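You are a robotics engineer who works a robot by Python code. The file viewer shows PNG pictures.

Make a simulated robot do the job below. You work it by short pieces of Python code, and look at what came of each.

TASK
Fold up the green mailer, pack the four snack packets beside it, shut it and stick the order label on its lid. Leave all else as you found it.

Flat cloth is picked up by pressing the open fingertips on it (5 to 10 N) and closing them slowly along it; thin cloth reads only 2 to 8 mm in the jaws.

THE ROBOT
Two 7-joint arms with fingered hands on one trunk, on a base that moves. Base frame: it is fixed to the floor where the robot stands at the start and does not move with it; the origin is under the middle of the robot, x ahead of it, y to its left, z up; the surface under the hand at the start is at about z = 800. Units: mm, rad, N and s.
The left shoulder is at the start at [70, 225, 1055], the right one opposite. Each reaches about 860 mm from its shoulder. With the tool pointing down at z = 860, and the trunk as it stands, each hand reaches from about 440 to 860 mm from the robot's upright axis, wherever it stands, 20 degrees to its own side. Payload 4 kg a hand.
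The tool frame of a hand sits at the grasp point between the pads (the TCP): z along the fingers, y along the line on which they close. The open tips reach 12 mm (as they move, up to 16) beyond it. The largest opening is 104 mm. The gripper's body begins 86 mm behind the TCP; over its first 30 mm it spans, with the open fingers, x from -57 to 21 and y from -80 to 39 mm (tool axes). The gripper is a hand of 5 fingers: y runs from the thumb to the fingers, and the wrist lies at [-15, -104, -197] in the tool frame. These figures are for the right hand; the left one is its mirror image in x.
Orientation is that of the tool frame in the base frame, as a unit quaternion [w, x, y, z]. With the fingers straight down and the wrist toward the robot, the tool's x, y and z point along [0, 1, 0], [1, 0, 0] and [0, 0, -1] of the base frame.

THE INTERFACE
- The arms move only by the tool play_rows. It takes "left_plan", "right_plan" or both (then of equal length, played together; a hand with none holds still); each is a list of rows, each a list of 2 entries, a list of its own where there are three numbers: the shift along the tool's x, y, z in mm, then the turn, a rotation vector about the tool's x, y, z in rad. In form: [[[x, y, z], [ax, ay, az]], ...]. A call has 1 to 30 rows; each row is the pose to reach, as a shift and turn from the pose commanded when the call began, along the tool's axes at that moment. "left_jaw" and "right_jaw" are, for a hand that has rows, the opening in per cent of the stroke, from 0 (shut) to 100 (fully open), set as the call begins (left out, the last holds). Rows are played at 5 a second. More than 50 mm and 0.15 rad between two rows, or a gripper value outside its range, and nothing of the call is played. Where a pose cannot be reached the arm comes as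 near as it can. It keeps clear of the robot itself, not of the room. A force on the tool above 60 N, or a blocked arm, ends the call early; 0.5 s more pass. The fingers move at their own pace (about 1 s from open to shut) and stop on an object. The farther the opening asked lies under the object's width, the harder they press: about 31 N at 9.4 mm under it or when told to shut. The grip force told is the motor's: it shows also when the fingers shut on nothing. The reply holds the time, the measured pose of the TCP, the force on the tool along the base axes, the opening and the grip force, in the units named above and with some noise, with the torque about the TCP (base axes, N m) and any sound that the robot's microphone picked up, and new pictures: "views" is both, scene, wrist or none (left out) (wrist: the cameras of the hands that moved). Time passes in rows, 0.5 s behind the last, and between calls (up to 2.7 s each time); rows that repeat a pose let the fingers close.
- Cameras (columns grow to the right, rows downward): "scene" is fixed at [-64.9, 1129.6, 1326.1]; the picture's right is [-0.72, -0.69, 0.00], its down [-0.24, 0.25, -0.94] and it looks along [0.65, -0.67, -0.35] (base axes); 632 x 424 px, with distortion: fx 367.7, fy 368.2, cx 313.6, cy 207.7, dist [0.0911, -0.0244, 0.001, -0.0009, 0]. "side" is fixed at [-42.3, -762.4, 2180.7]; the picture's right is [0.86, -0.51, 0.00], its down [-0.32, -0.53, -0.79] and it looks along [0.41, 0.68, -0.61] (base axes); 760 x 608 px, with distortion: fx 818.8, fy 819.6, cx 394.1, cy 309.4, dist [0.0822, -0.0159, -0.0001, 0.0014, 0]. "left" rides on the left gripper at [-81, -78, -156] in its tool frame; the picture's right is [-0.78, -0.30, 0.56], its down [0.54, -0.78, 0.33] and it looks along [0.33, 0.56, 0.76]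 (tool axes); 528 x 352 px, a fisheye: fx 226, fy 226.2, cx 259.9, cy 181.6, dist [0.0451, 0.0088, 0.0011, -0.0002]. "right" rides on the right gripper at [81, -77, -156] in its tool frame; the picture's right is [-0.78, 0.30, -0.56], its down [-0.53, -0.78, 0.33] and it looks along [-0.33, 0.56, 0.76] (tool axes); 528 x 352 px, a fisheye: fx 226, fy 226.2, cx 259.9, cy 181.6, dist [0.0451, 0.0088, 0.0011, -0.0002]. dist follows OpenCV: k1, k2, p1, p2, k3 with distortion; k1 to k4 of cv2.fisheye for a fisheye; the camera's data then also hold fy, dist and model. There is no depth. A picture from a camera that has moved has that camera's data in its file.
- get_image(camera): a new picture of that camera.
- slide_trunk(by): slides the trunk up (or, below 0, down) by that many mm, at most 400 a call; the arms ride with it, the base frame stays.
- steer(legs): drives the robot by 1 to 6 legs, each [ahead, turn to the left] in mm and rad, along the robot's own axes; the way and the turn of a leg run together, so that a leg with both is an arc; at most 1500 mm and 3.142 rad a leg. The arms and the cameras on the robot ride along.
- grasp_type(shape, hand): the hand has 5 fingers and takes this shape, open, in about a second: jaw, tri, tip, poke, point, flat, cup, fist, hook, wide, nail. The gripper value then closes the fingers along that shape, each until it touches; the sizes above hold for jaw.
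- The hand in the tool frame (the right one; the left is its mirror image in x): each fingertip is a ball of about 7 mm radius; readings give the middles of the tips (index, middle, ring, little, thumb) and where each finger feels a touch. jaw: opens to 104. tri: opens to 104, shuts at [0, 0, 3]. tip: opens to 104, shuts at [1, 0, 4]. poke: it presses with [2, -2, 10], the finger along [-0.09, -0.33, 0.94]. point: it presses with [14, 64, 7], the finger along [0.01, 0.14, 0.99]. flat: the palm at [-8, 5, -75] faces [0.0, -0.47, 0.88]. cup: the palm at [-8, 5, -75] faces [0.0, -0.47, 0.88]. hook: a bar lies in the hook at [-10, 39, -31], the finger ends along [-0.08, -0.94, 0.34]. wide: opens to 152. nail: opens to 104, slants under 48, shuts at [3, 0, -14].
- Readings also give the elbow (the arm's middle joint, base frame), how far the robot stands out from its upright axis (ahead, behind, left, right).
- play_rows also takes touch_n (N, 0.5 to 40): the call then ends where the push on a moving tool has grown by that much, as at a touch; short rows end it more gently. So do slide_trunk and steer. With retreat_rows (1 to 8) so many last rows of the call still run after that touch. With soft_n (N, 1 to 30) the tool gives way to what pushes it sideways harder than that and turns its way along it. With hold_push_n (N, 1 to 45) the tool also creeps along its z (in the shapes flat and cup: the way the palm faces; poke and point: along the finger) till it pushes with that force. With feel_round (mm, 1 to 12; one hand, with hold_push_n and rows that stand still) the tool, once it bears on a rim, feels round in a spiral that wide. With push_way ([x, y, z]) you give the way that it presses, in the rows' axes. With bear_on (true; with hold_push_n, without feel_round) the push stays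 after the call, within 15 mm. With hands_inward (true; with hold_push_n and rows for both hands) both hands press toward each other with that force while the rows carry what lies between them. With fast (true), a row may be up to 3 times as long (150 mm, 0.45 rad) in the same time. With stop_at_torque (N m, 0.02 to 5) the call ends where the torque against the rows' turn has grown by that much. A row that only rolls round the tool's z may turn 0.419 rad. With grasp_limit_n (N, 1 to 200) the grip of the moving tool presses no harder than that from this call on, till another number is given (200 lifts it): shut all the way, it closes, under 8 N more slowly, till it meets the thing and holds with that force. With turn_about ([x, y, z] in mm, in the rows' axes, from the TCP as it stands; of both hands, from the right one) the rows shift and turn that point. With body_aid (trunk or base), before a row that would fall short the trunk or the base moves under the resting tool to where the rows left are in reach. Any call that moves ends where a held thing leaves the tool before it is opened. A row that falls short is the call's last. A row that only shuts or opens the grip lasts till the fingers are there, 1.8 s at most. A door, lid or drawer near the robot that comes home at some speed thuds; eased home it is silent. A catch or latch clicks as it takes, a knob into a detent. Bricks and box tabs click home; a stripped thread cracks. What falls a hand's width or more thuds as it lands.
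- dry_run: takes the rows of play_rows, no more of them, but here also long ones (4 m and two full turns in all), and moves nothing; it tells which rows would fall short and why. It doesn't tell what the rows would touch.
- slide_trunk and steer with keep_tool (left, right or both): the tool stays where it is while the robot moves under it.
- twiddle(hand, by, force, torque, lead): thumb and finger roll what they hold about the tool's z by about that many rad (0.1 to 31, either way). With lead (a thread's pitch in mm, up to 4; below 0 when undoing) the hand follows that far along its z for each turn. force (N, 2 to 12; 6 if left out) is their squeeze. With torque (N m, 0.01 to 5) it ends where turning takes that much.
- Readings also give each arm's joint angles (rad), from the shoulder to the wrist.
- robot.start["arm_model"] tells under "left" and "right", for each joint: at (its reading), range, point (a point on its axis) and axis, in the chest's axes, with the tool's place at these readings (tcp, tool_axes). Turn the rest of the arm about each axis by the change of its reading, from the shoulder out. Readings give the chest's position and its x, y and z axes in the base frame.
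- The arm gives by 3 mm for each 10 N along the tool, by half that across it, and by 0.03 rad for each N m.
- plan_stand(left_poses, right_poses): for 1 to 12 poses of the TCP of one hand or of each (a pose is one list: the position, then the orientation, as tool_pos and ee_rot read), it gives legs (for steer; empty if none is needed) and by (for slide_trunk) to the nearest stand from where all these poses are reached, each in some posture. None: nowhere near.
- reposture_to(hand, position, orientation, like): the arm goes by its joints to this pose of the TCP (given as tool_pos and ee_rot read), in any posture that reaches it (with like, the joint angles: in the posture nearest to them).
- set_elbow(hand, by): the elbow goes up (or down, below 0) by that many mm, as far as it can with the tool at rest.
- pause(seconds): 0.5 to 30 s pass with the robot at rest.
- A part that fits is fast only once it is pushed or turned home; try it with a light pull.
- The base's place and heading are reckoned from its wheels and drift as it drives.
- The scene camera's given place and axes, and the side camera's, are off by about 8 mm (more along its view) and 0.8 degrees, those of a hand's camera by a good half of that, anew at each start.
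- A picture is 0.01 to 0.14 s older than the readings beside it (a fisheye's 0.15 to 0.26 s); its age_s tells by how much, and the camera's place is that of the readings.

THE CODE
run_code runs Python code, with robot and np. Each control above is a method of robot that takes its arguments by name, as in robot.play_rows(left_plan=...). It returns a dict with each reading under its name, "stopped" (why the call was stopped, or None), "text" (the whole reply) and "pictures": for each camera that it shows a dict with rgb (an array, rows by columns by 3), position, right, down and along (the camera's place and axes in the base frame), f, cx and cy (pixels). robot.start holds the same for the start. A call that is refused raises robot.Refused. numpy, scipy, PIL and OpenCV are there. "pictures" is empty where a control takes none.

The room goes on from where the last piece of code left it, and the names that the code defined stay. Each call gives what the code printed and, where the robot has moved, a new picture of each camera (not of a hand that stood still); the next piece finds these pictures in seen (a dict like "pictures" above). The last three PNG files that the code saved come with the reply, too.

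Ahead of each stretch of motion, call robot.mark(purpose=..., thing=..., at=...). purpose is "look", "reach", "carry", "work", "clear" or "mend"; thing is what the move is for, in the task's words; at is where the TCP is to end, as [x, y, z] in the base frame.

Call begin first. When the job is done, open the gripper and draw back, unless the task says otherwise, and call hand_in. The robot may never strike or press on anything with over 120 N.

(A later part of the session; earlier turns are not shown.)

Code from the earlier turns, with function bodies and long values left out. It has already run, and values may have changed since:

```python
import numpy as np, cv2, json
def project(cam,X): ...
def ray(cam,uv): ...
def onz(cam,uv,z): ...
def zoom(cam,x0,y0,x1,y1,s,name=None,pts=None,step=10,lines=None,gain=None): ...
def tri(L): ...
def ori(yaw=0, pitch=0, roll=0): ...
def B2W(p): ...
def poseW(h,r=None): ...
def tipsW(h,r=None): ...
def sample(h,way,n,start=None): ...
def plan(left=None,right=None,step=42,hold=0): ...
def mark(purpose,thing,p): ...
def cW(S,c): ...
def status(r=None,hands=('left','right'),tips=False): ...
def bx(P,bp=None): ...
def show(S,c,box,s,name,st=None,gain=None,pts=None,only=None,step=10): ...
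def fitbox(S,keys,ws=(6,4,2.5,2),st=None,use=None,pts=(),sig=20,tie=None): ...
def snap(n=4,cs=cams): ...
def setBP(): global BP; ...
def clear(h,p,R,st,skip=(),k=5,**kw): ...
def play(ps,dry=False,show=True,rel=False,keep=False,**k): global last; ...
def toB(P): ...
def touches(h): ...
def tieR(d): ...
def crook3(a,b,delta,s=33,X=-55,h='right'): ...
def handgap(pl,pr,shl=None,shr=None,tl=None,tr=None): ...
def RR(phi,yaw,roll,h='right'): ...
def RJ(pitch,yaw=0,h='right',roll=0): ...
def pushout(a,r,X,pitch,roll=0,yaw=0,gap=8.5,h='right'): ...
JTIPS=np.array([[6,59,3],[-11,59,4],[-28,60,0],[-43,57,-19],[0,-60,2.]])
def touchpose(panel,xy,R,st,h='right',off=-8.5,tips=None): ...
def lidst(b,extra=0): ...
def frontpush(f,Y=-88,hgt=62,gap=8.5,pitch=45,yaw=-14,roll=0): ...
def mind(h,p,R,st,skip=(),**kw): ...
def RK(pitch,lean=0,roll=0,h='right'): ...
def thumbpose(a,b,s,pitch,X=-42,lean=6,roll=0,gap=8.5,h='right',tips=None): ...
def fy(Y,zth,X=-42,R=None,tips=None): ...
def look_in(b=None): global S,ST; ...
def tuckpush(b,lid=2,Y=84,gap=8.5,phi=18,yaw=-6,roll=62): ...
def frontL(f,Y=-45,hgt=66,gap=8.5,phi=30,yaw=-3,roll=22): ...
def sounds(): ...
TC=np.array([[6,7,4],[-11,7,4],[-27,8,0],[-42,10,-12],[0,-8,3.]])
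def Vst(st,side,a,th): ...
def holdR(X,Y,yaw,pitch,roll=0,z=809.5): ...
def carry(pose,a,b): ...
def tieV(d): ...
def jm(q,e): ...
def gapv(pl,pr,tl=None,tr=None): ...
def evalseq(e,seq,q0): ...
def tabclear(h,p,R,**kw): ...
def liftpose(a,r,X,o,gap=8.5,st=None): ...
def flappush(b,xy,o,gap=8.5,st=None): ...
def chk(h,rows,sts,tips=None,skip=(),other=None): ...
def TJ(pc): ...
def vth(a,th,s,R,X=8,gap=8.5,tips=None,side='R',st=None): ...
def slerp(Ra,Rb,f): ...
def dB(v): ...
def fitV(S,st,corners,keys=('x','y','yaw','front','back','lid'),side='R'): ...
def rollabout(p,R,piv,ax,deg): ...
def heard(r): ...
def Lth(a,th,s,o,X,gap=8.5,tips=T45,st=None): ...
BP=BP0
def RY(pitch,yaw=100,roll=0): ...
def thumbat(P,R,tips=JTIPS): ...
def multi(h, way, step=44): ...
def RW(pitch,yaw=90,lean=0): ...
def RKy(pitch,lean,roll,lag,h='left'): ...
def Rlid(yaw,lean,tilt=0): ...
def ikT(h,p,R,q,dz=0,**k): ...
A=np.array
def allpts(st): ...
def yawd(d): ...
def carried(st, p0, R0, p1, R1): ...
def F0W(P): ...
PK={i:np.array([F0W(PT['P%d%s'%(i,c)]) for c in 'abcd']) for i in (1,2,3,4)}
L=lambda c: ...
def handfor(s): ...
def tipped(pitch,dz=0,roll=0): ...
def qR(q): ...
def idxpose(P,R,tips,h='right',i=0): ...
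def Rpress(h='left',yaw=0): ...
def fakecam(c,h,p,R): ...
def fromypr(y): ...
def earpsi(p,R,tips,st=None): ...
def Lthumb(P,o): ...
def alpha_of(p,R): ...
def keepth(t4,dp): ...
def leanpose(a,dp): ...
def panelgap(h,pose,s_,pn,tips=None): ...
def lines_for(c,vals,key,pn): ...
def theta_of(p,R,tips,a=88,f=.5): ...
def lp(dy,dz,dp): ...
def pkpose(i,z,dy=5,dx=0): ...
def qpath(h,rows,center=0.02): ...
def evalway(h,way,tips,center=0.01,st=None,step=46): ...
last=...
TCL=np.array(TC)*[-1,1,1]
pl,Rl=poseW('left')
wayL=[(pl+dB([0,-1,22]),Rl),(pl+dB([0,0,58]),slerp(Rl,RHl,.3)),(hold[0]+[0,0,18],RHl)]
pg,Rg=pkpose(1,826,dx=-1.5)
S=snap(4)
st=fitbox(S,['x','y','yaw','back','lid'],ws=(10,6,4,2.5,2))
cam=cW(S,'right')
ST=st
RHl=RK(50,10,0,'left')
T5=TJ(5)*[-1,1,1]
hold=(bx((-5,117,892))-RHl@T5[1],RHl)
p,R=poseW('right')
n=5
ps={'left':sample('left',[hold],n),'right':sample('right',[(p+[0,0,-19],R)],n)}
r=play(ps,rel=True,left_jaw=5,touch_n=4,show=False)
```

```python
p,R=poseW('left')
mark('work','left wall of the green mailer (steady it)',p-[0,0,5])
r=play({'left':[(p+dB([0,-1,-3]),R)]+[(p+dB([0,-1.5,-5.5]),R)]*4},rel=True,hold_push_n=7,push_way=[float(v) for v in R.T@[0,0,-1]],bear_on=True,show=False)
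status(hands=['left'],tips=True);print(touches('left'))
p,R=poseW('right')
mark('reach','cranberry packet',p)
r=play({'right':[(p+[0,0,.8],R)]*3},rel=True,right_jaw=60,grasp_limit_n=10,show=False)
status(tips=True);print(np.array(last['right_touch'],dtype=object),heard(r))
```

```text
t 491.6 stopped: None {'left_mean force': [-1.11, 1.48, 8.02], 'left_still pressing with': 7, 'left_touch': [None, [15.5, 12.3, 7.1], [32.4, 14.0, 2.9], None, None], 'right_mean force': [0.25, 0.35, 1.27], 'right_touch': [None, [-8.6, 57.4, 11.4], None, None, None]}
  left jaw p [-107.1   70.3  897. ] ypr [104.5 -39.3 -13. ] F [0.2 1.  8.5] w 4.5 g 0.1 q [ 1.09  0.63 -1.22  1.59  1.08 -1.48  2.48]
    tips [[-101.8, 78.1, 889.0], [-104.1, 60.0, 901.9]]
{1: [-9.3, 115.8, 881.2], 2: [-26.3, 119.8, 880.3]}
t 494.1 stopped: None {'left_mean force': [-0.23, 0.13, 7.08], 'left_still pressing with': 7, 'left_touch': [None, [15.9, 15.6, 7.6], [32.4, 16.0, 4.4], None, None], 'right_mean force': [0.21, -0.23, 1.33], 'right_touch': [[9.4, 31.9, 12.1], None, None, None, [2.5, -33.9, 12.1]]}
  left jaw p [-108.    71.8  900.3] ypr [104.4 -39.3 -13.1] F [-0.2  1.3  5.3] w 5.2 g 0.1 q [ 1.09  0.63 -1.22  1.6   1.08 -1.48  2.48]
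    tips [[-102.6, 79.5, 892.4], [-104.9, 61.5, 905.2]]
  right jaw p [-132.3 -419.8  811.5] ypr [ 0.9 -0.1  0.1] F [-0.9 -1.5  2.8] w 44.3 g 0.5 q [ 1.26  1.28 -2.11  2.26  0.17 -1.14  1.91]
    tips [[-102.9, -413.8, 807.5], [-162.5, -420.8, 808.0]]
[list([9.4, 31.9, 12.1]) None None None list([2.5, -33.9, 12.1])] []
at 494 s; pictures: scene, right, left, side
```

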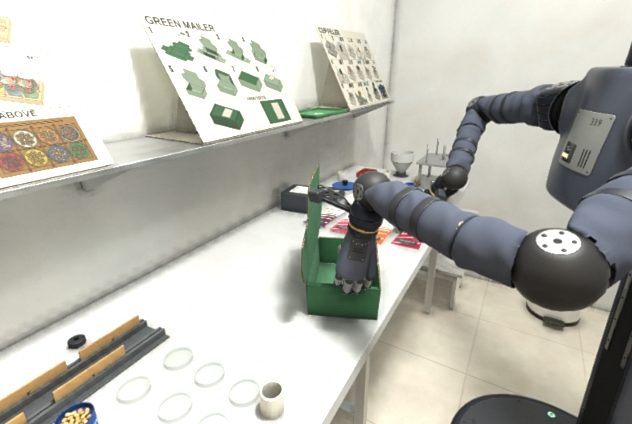

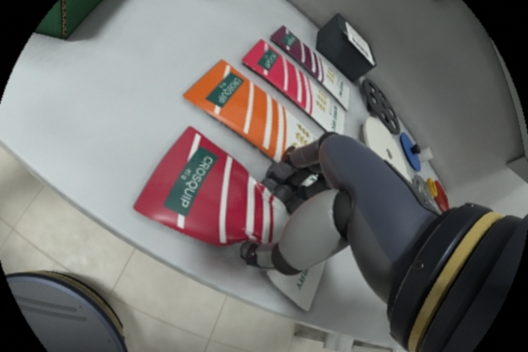

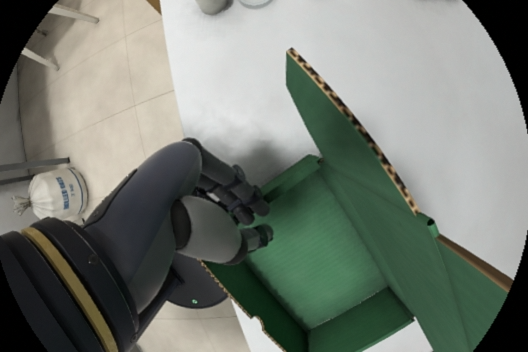

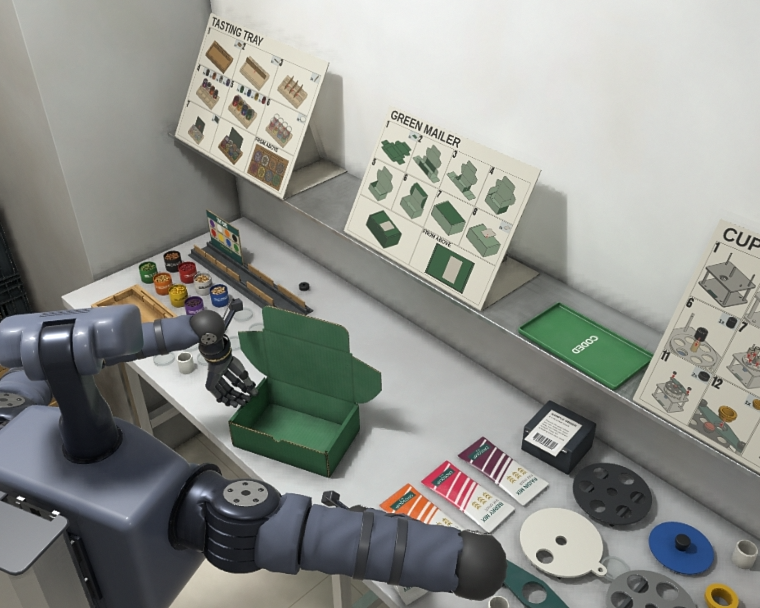

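```python
print(last['text'][last['text'].find('right_tool_pos'):][:900])
S=snap(4)
zoom(S['right'],120,110,340,320,4.5,'/tmp/a.png',gain=.8,step=20)
zoom(S['scene'],380,195,450,255,12,'/tmp/b.png');
zoom(S['side'],340,470,480,608,6,'/tmp/c.png');
```

```text
right_tool_pos: [465.9, 90.6, 811.5]
right_ee_rot: [-0.001, 0.607, 0.794, 0.0]
right_contact_force: [-0.5, -1.7, 2.8]
right_mean force: [0.21, -0.23, 1.33]
right_moment: [-0.04, 0.0, -0.01]
right_width: 44.3
right_gripper_force: 0.5
right_shape: jaw
right_fingertips: [[5.5, 29.5, 4.0], [-11.2, 28.6, 4.0], [-26.8, 23.5, 0.3], [-43.5, 26.0, -13.0], [-0.5, -30.2, 3.5]]
right_touch: [[9.4, 31.9, 12.1], -, -, -, [2.5, -33.9, 12.1]]
right_joint angles: [1.258, 1.279, -2.11, 2.265, 0.166, -1.141, 1.908]
right_elbow: [421.8, -204.7, 1179.3]
right joints allow a turn about the tool's z of: [1.571, -0.873]
trunk travel left (down, up): [-718.0, 222.0]
robot x, y, heading: [-34.5, 129.4, 0.615]
stands out: [600.0, 270.0, 480.0, 609.0]
chest position: [-32.3, 130.5, 1222.0]
chest axes: [[0.8152, 0.5792, 0.0004], [-0.5792, 0.8152, 0.0], [-0.0003, -0.0002, 1.0]]
at 494 s; pictures: a.png, b.png, c.png
```

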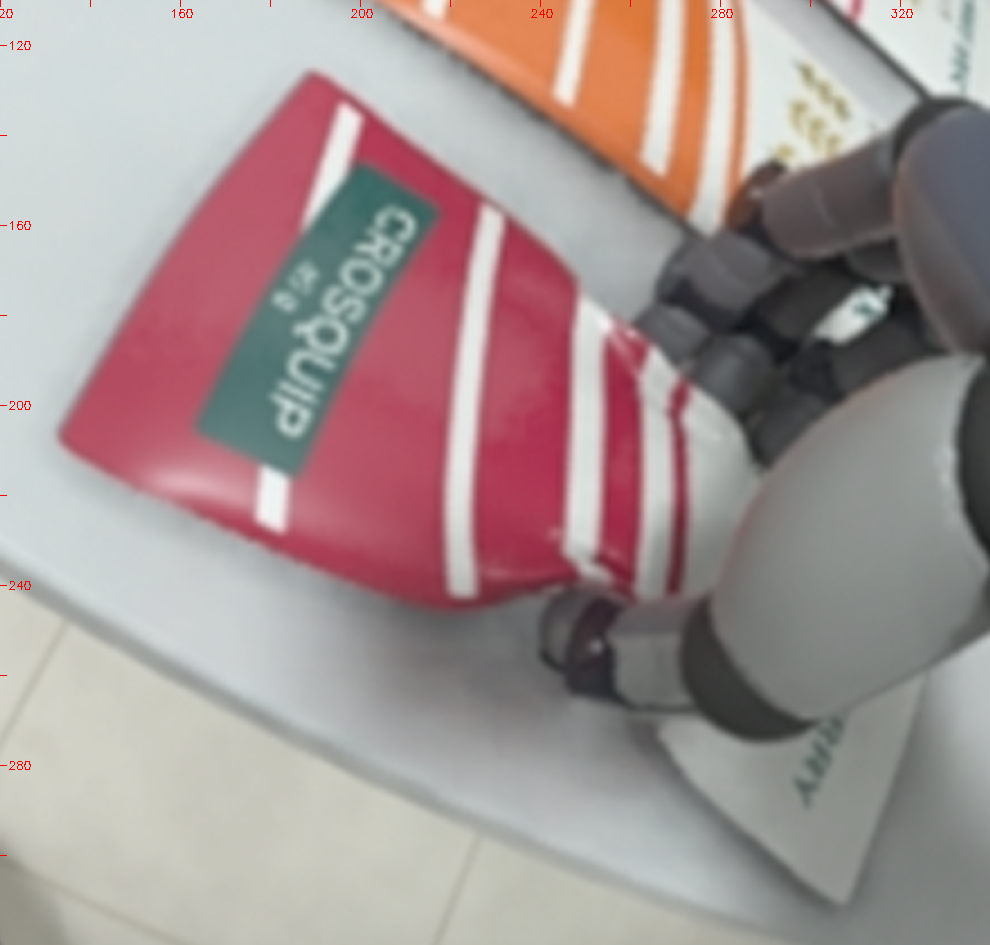

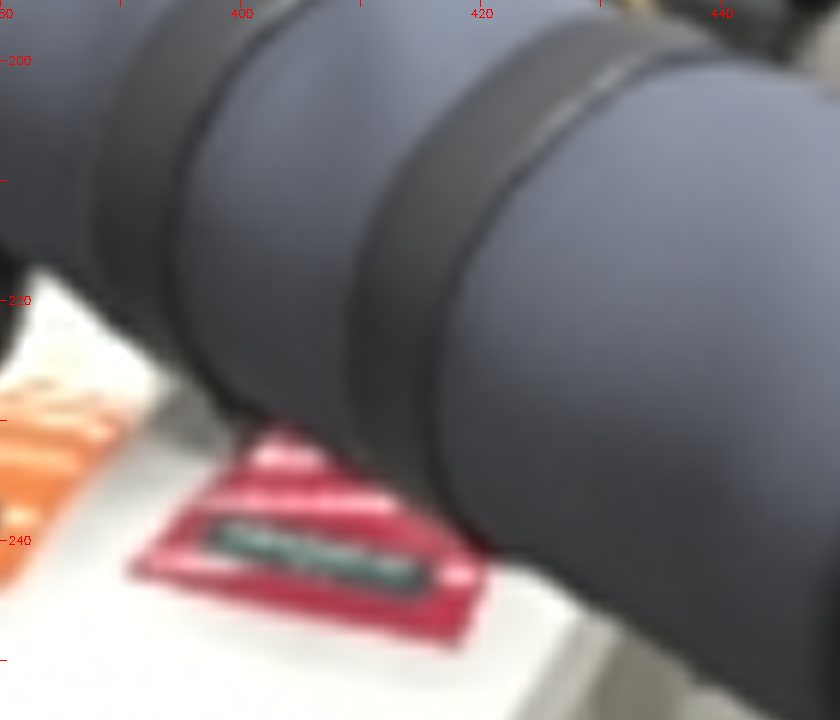

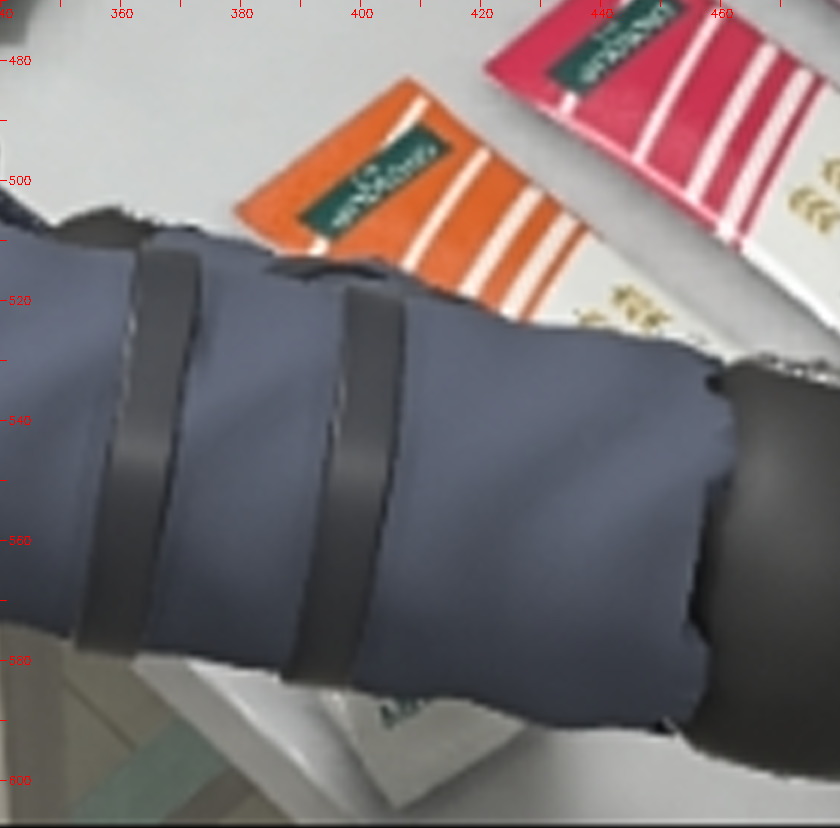

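```python
p,R=poseW('right')
r=play({'right':[(p+[0,0,.8],R)]*4},rel=True,right_jaw=20,grasp_limit_n=5,show=False)
status(hands=['right'],tips=True);print(last['right_touch'],last['right_fingertips'],heard(r))
S=snap(2,['right']);zoom(S['right'],120,110,340,320,4.5,'/tmp/a.png',gain=.8,step=20);
```

```text
t 495.5 stopped: None {'left_mean force': [-0.57, 0.75, 6.38], 'left_still pressing with': 7, 'left_touch': [None, [15.0, 13.9, 8.2], [32.0, 14.6, 4.6], None, None], 'right_mean force': [0.39, -0.05, 1.24]}
  right jaw p [-132.3 -419.   811.7] ypr [ 1.1  0.2 -0. ] F [0.  0.  0.4] w 32.6 g 4.9 q [ 1.26  1.28 -2.11  2.26  0.16 -1.14  1.91]
    tips [[-109.7, -412.4, 807.8], [-153.2, -418.7, 809.7]]
Traceback (most recent call last):
  File "code308", line 3, in <module>
    status(hands=['right'],tips=True);print(last['right_touch'],last['right_fingertips'],heard(r))
                                            ~~~~^^^^^^^^^^^^^^^
KeyError: 'right_touch'
at 496 s; pictures: scene, right, side
```

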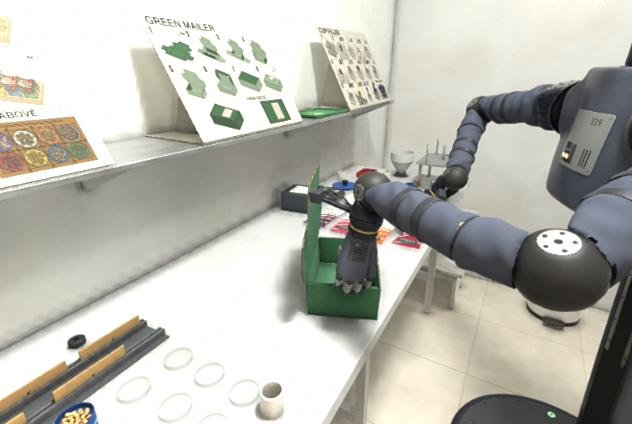

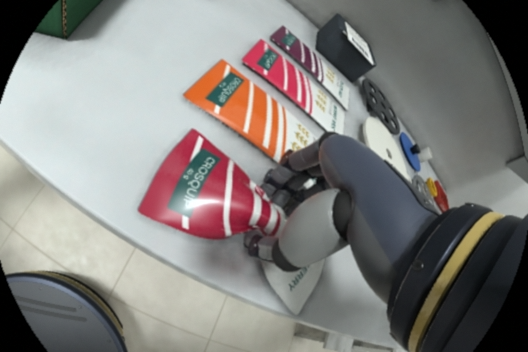

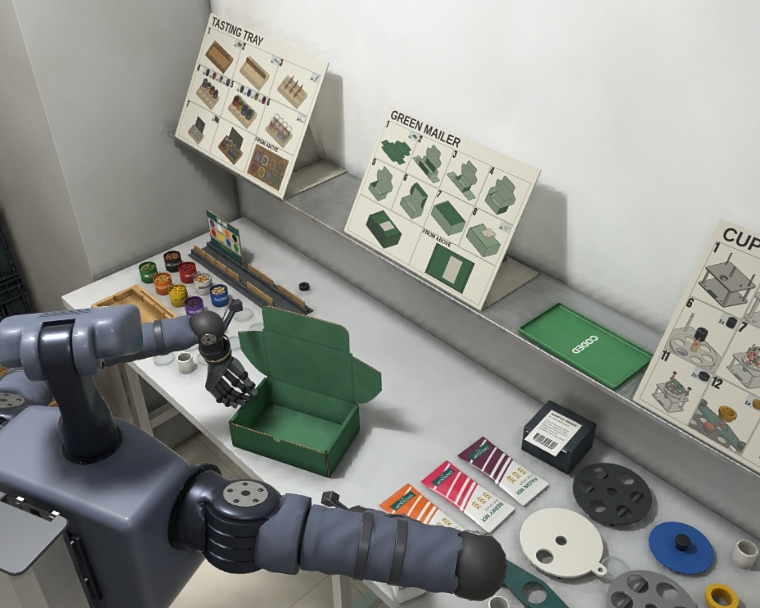

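```python
p,R=poseW('right')
Rb=ori(np.degrees(BP[2]))
way=[(p+[0,0,30],R),(p+[8,14,80],slerp(R,Rb,.15)),(p+[22,70,112],slerp(R,Rb,.35))]
mark('carry','cranberry packet',bx((0,-5,815)))
ps=plan(right=way,step=30);play(ps,dry=True,rel=True)
r=play(ps,rel=True,show=False)
status(hands=['right'],tips=True);print(heard(r),B2W(last['right_elbow']))
S=snap(4)
zoom(S['right'],100,90,360,352,3.5,'/tmp/a.png',gain=.8,step=20)
zoom(S['scene'],340,165,460,255,8,'/tmp/b.png');
zoom(S['side'],290,430,480,608,5,'/tmp/c.png');
```

```text
7 rows: every row is in reach
t 497.6 stopped: None {'left_still pressing with': 7, 'left_touch': [None, [15.6, 14.0, 9.6], [31.8, 16.2, 3.3], None, None]}
  right jaw p [-111.3 -348.4  922.2] ypr [ 8.6 -0.1 -0.2] F [-0.8 -0.3 -1. ] w 19.4 g 0.9 q [ 1.5   1.21 -1.93  2.38  0.56 -1.28  1.64]
    tips [[-97.3, -340.0, 918.8], [-128.5, -349.8, 920.1]]
[] [-226.86 -675.69 1207.6 ]
at 499 s; pictures: scene, right, side, a.png, b.png, c.png
```

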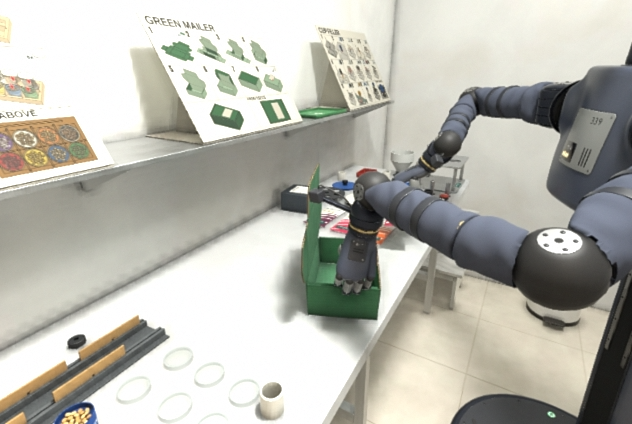

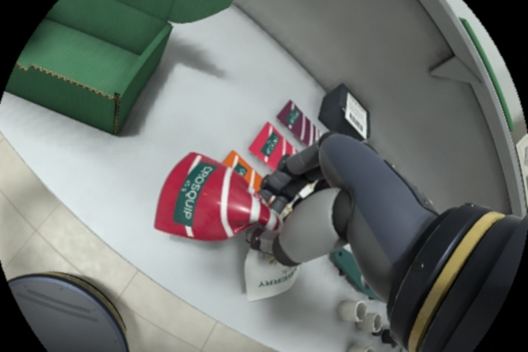

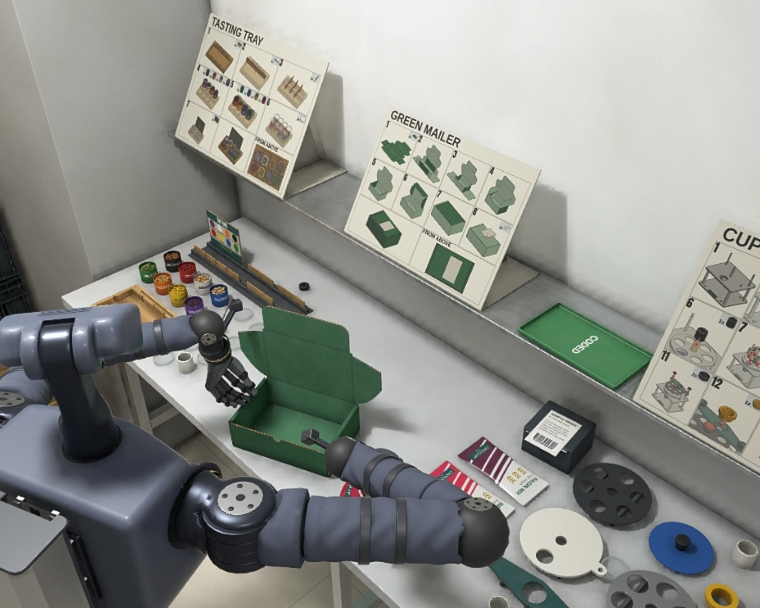

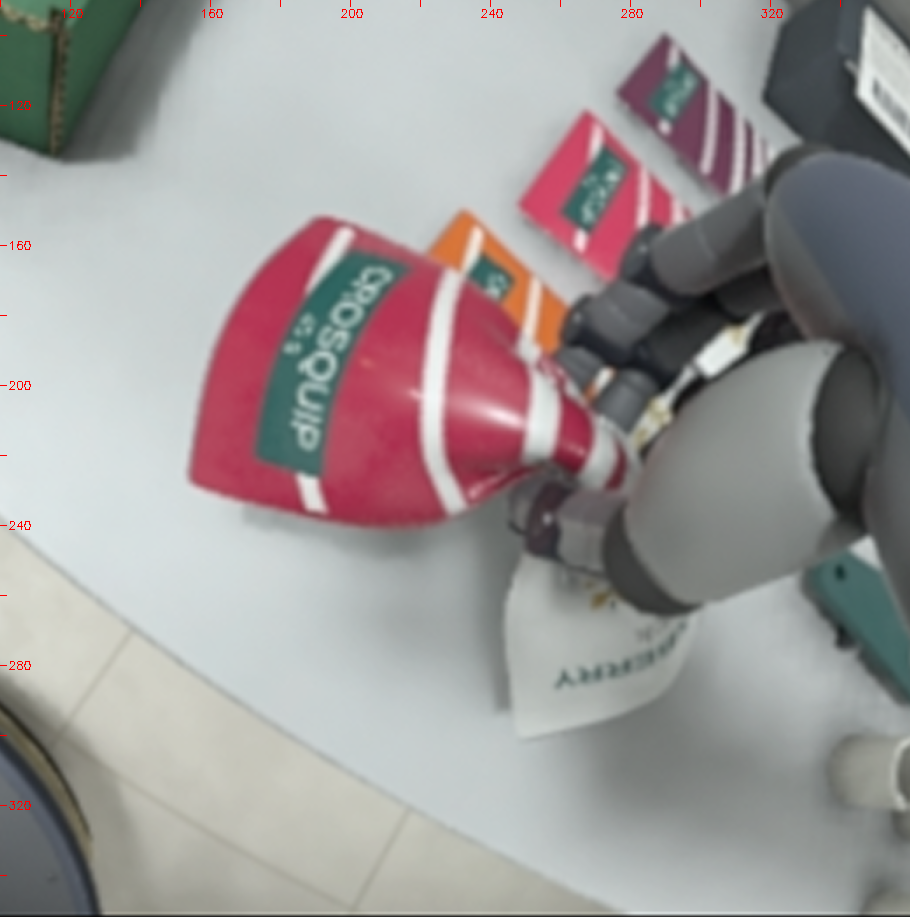

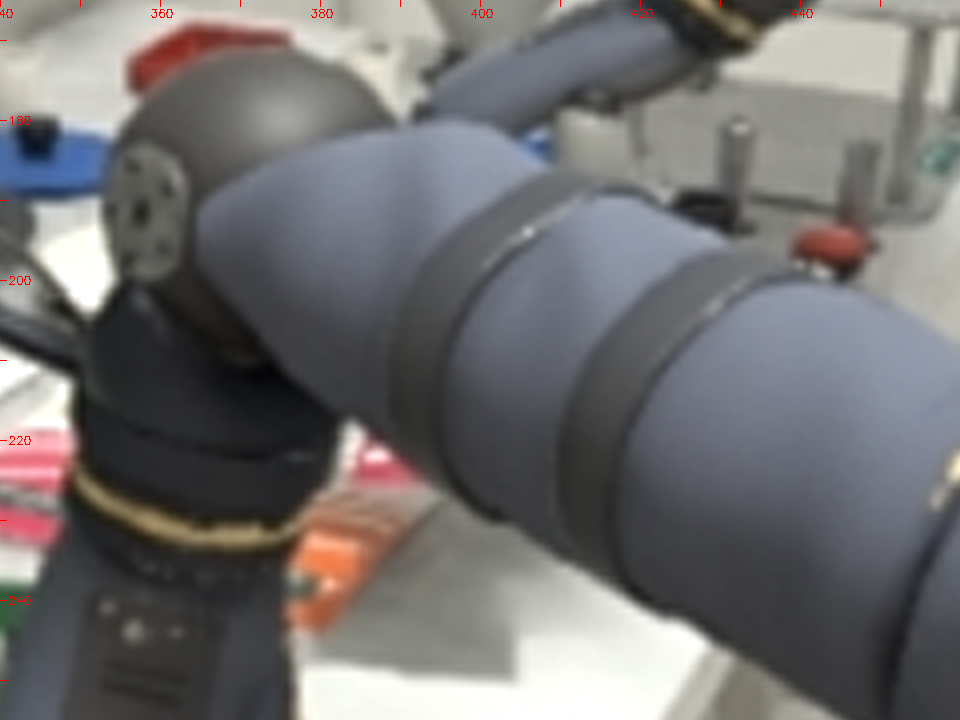

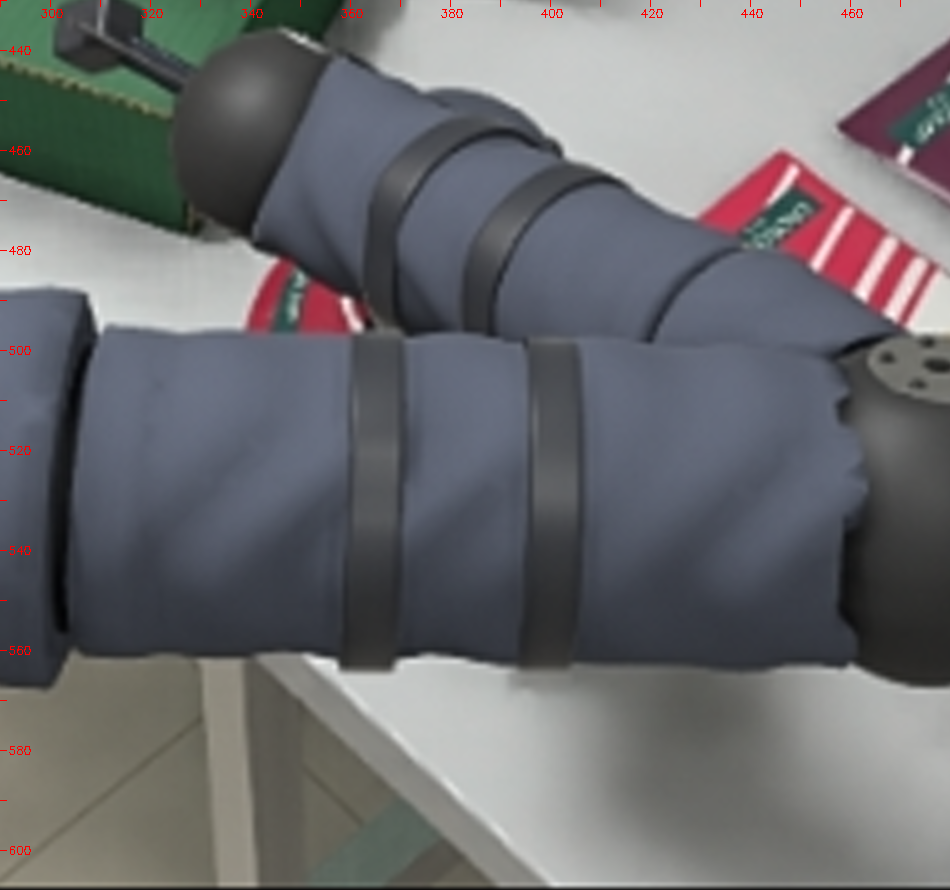

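```python
def raysph(cam,uv,c,rad):
    d=ray(cam,A([uv],float))[0];o=cam['position']-c;b=d@o;disc=b*b-(o@o-rad*rad)
    return [cam['position']+d*(-b+s*np.sqrt(max(disc,0))) for s in(-1,1)]
p,R=poseW('right');cam=cW(S,'right')
for uv in [(190,152),(154,227),(163,186),(248,301),(275,294)]:
    for rad in (90,100):
        print(uv,rad,[((x-p)@R).round(0).tolist() for x in raysph(cam,uv,p,rad)][1])
cs=cW(S,'side');print(tri([(cam,A([[163,186.]])),(cs,A([[343,487.]]))]))
```

```text
(190, 152) 90 [78.0, 33.0, 31.0]
(190, 152) 100 [78.0, 42.0, 46.0]
(154, 227) 90 [70.0, -45.0, 33.0]
(154, 227) 100 [69.0, -39.0, 60.0]
(163, 186) 90 [82.0, -9.0, 37.0]
(163, 186) 100 [82.0, -1.0, 57.0]
(248, 301) 90 [-42.0, -65.0, 46.0]
(248, 301) 100 [-49.0, -64.0, 59.0]
(275, 294) 90 [-65.0, -49.0, 38.0]
(275, 294) 100 [-73.0, -47.0, 49.0]
(array([-129.15, -268.93,  880.07]), [array([[ 1. , -0.7]]), array([[-0.5,  0.4]])])
at 499 s; pictures: none, as the robot has not moved
```

```python
p,R=poseW('right');print(toB(p))
way=[(bx((-95,-215,950)),slerp(R,Rb,.5)),(bx((-20,-110,957)),Rb),(bx((8,-25,935)),Rb),(bx((15,-5,880)),Rb),(bx((15,-4,840)),Rb)]
ps=plan(right=way,step=36);chk('right',ps['right'],ST,tips=TJ(20));play(ps,dry=True,rel=True)
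r=play(ps,rel=True,right_jaw=8,grasp_limit_n=5,show=False)
status(tips=True);print(heard(r),B2W(last['right_elbow']))
```

```text
[-162.7  -273.38  922.2 ]
0 [-132. -262.  924.] jm 0.16 tip0/outR 149 hands 289 (117, 567)
1 [-111. -245.  934.] jm 0.22 tip0/outR 132 hands 268 (127, 546)
2 [ -87. -223.  943.] jm 0.29 tip0/outR 112 hands 243 (136, 521)
3 [ -65. -197.  947.] jm 0.36 tip0/outR 94 hands 216 (140, 493)
4 [ -44. -171.  950.] jm 0.45 tip0/topR 78 hands 189 (143, 465)
5 [ -24. -143.  952.] jm 0.53 tip0/topR 67 hands 161 (145, 436)
6 [  -7. -114.  953.] jm 0.62 f2/flapR 58 hands 131 (146, 405)
7 [  5. -84. 951.] jm 0.70 f2/lid 46 hands 98 (144, 372)
8 [ 15. -52. 945.] jm 0.78 f2/lid 36 hands 66 (138, 340)
9 [ 24. -23. 933.] jm 0.74 f2/lid 27 hands 35 (126, 309)
10 [ 30.  -5. 907.] jm 0.68 f2/lid 21 hands 20 (100, 291)
11 [ 33.   2. 874.] jm 0.64 f2/lid 19 hands 17 (67, 284)
12 [ 33.   2. 849.] jm 0.62 f2/lid 19 hands 18 (42, 284)
13 [ 33.   2. 836.] jm 0.61 f2/back 19 hands 21 (29, 284)
[ 1.35  0.21 -1.86  1.42  0.7  -1.09  1.53]
14 rows: every row is in reach
t 501.8 stopped: None {'left_still pressing with': 7, 'left_touch': [None, [15.9, 15.7, 8.4], None, None, None]}
  left jaw p [-107.7   71.8  900.4] ypr [104.4 -39.3 -13.1] F [-0.3 -0.2  5.6] w 5.3 g 0.1 q [ 1.09  0.63 -1.22  1.6   1.08 -1.48  2.48]
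    tips [[-102.3, 79.5, 892.5], [-104.6, 61.5, 905.3]]
  right jaw p [-50.9 -33.2 840.8] ypr [22.7 -0.1 -0.1] F [-0.4  0.2 -0.7] w 11.3 g 4.5 q [ 1.37  0.22 -1.87  1.42  0.72 -1.08  1.54]
    tips [[-43.6, -23.9, 837.7], [-59.5, -35.3, 840.4]]
[] [-141.89 -374.75 1153.  ]
at 502 s; pictures: scene, right, side
```

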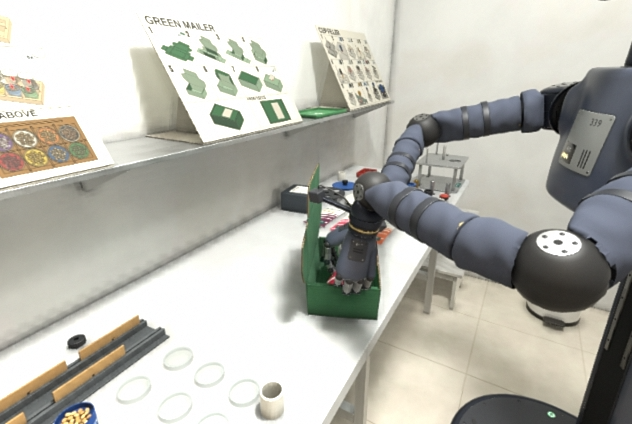

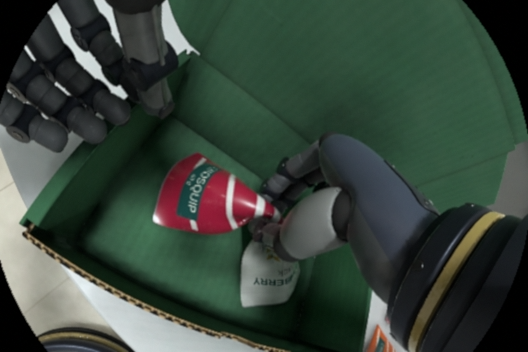

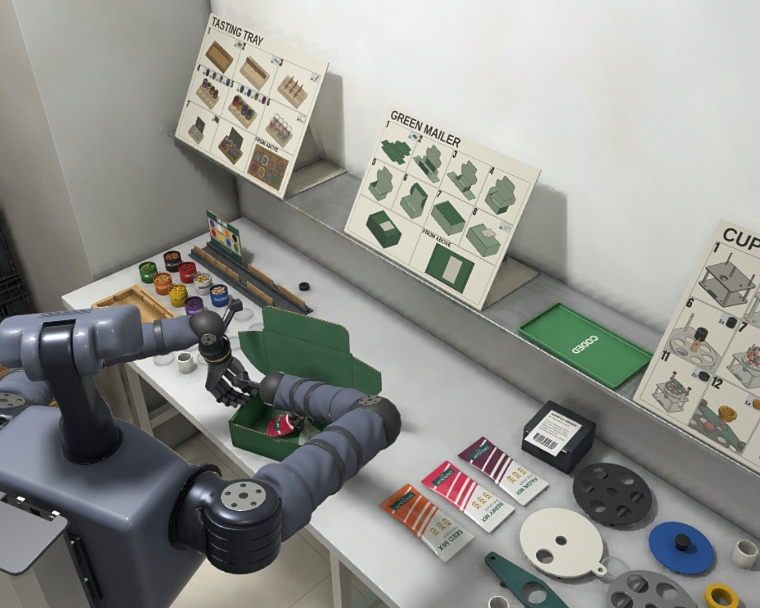

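```python
p,R=poseW('right')
r=play({'right':sample('right',[(bx((15,-4,819)),Rb)],3)},rel=True,show=False)
status(hands=['right'])
p,R=poseW('right')
mark('clear','cranberry packet',bx((0,-30,925)))
r=play({'right':[(p+dB([-2,0,0]),R),(p+dB([-5,0,1]),R),(p+dB([-6,0,6]),R)]+[(bx(P),Rb) for P in[(8,-4,850),(6,-6,885),(2,-14,912),(0,-25,925)]]},rel=True,right_jaw=68,show=False)
status(tips=True);print(heard(r))
S=snap(4)
zoom(S['right'],100,90,360,352,3.5,'/tmp/a.png',gain=.8,step=20);zoom(S['side'],220,380,380,490,6,'/tmp/c.png');
```

```text
t 503.0 stopped: None {'left_still pressing with': 7, 'left_touch': [None, [16.1, 14.2, 8.3], None, None, None]}
  right jaw p [-51.1 -31.3 819.4] ypr [22.7 -0.1 -0.2] F [-0.1  0.5  0.1] w 11.3 g 4.6 q [ 1.33  0.19 -1.88  1.37  0.68 -1.06  1.54]
t 505.0 stopped: None {'left_still pressing with': 7, 'left_touch': [None, [14.8, 14.9, 8.0], None, None, None]}
  left jaw p [-108.2   71.6  900.5] ypr [104.3 -39.4 -13. ] F [-1.  -0.2  5.8] w 5.5 g 0.1 q [ 1.09  0.63 -1.22  1.6   1.08 -1.48  2.48]
    tips [[-102.9, 79.3, 892.5], [-105.2, 61.4, 905.4]]
  right jaw p [-59.9 -54.5 922.6] ypr [23.3  0.2  0.1] F [-0.3 -0.1 -0.1] w 69.4 g 0.2 q [ 1.51  0.32 -1.81  1.64  0.82 -1.2   1.51]
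    tips [[-24.3, -32.1, 919.6], [-99.3, -71.9, 919.4]]
[]
at 505 s; pictures: scene, right, side, a.png, c.png
```

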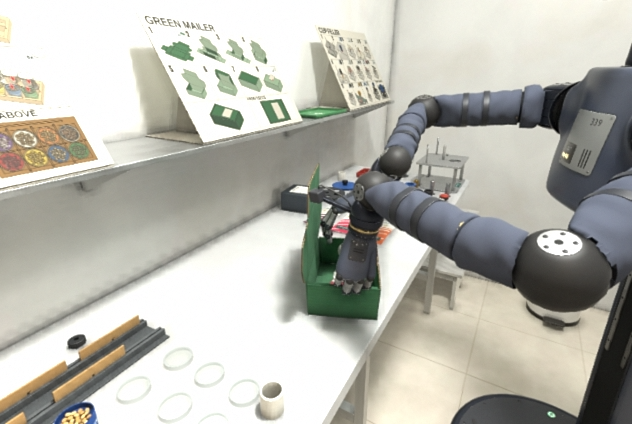

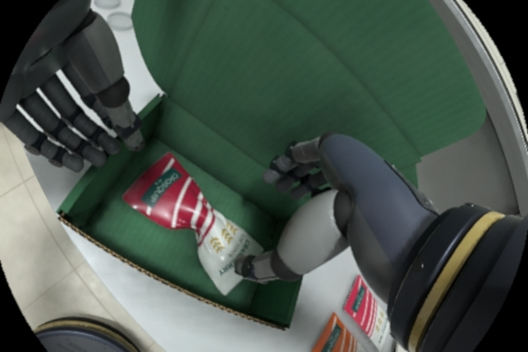

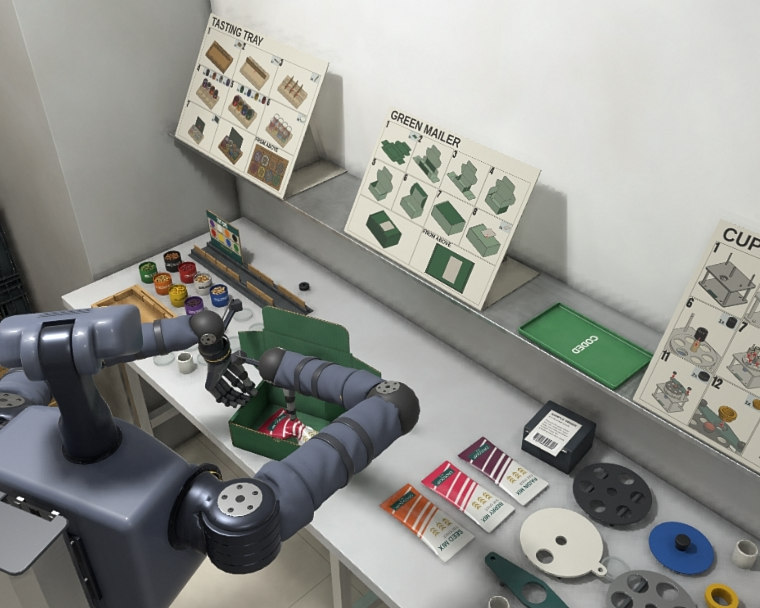

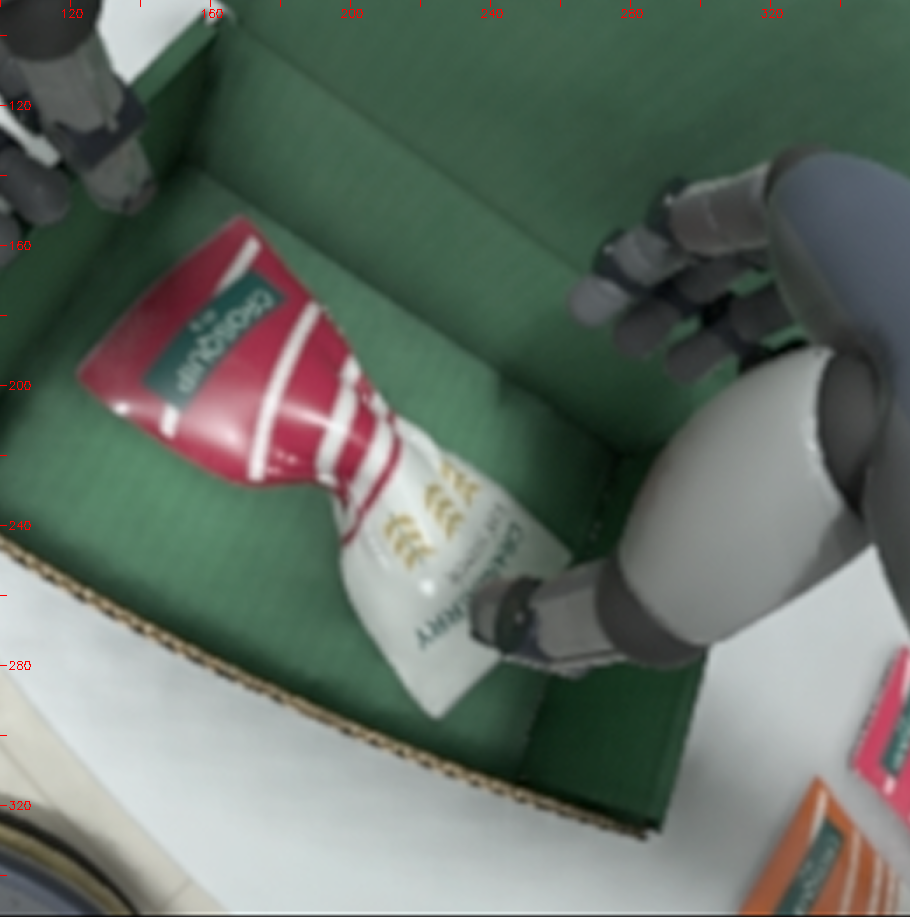

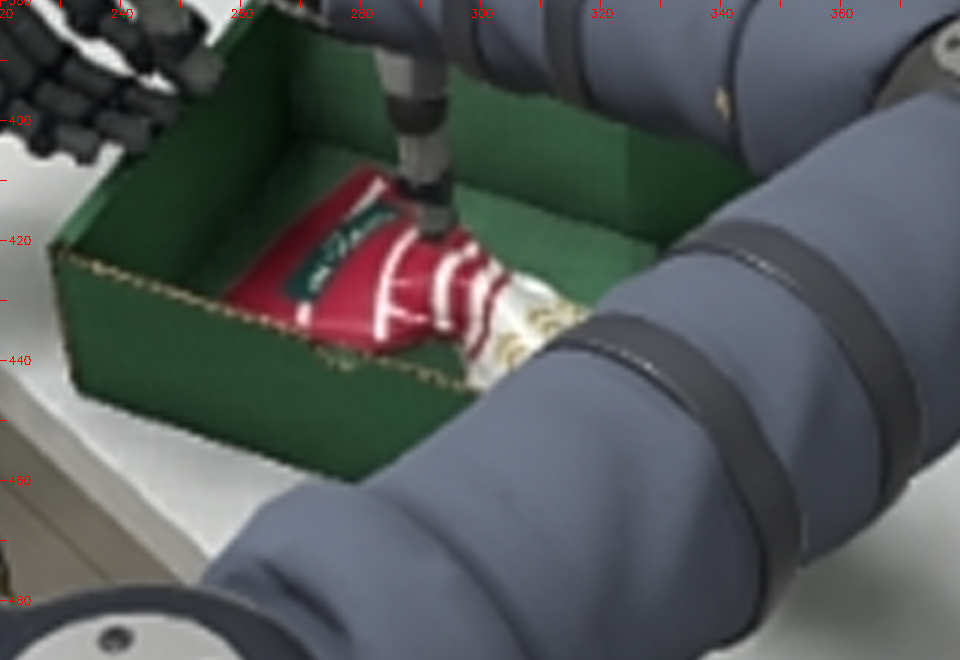

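```python
cam=cW(S,'right');cs=cW(S,'side')
for a,b in [((162,188),(277,421.5)),((197,213),(294,428)),((178,203),(284.5,427)),((169,152),(281,407.5)),((122,197),(257,430)),((208,222),(301,432))]:
    X,e=tri([(cam,A([a],float)),(cs,A([b],float))]);print(toB(X).round(0),e)
print(toB(onz(cam,A([[224,295],[264,249],[122,197],[169,152]],float),807)).round(0))
```

```text
[ 19.  60. 811.] [array([[ 0.4, -0.2]]), array([[-0.2,  0.2]])]
[ 11.   9. 819.] [array([[-0.7,  0.4]]), array([[ 0.3, -0.2]])]
[ 12.  35. 811.] [array([[-0.9,  0.4]]), array([[ 0.4, -0.2]])]
[ 71.  80. 801.] [array([[ 0.2, -0.1]]), array([[-0.1,  0.1]])]
[-15.  95. 802.] [array([[ 0.8, -0.1]]), array([[-0.4,  0.2]])]
[ 10.  -9. 814.] [array([[-0.7,  0.4]]), array([[ 0.4, -0.2]])]
[[ -62.  -69.  807.]
 [  20. -102.  807.]
 [ -17.   95.  807.]
 [  68.   79.  807.]]
at 505 s; pictures: none, as the robot has not moved
```

```python
def goto_pk(i,name,dx=0):
    p,R=poseW('right');pg,Rg=pkpose(i,828,dy=7,dx=dx)
    mid=bx((0,-150,922))
    way=[(mid,slerp(R,Rg,.35)),(pg+[-.25*(pg[0]-mid[0]),40,62],slerp(R,Rg,.9)),(pg+[0,0,18],Rg),(pg,Rg)]
    ps=plan(right=way,step=42)
    print('clear',min(mind('right',*x,ST,tips=JTIPS) for x in ps['right']));d=play(ps,dry=True,rel=True)
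    mark('reach',name,pg-[0,0,16])
    r=play(ps,rel=True,right_jaw=93,show=False);status(hands=['right'],tips=True);print('elbow',B2W(last['right_elbow']))
    S=snap(3,['right']);cam=cW(S,'right')
    zoom(S['right'],100,60,400,352,3.2,'/tmp/a.png',lines=[project(cam,np.linspace(PK[j][k],PK[j][(k+1)%4],8)) for j in range(i,min(i+2,5)) for k in range(4)],step=20)
goto_pk(2,'seed packet',dx=-1)
```

```text
clear (np.float64(4.928769297119964), 'tip0/flapR')
11 rows: every row is in reach
t 508.0 stopped: None {'left_still pressing with': 7, 'left_touch': [None, [16.6, 15.0, 7.6], None, None, None]}
  right jaw p [ -27.3 -396.8  830.7] ypr [-0.3  0.2  0.1] F [-0.7  0.6  0.8] w 97.0 g 0.2 q [ 1.32  1.16 -1.95  1.98  0.45 -1.02  1.7 ]
    tips [[28.0, -390.4, 826.8], [-83.4, -396.8, 827.6]]
elbow [-218.45 -664.93 1179.9 ]
at 508 s; pictures: scene, right, side, a.png
```

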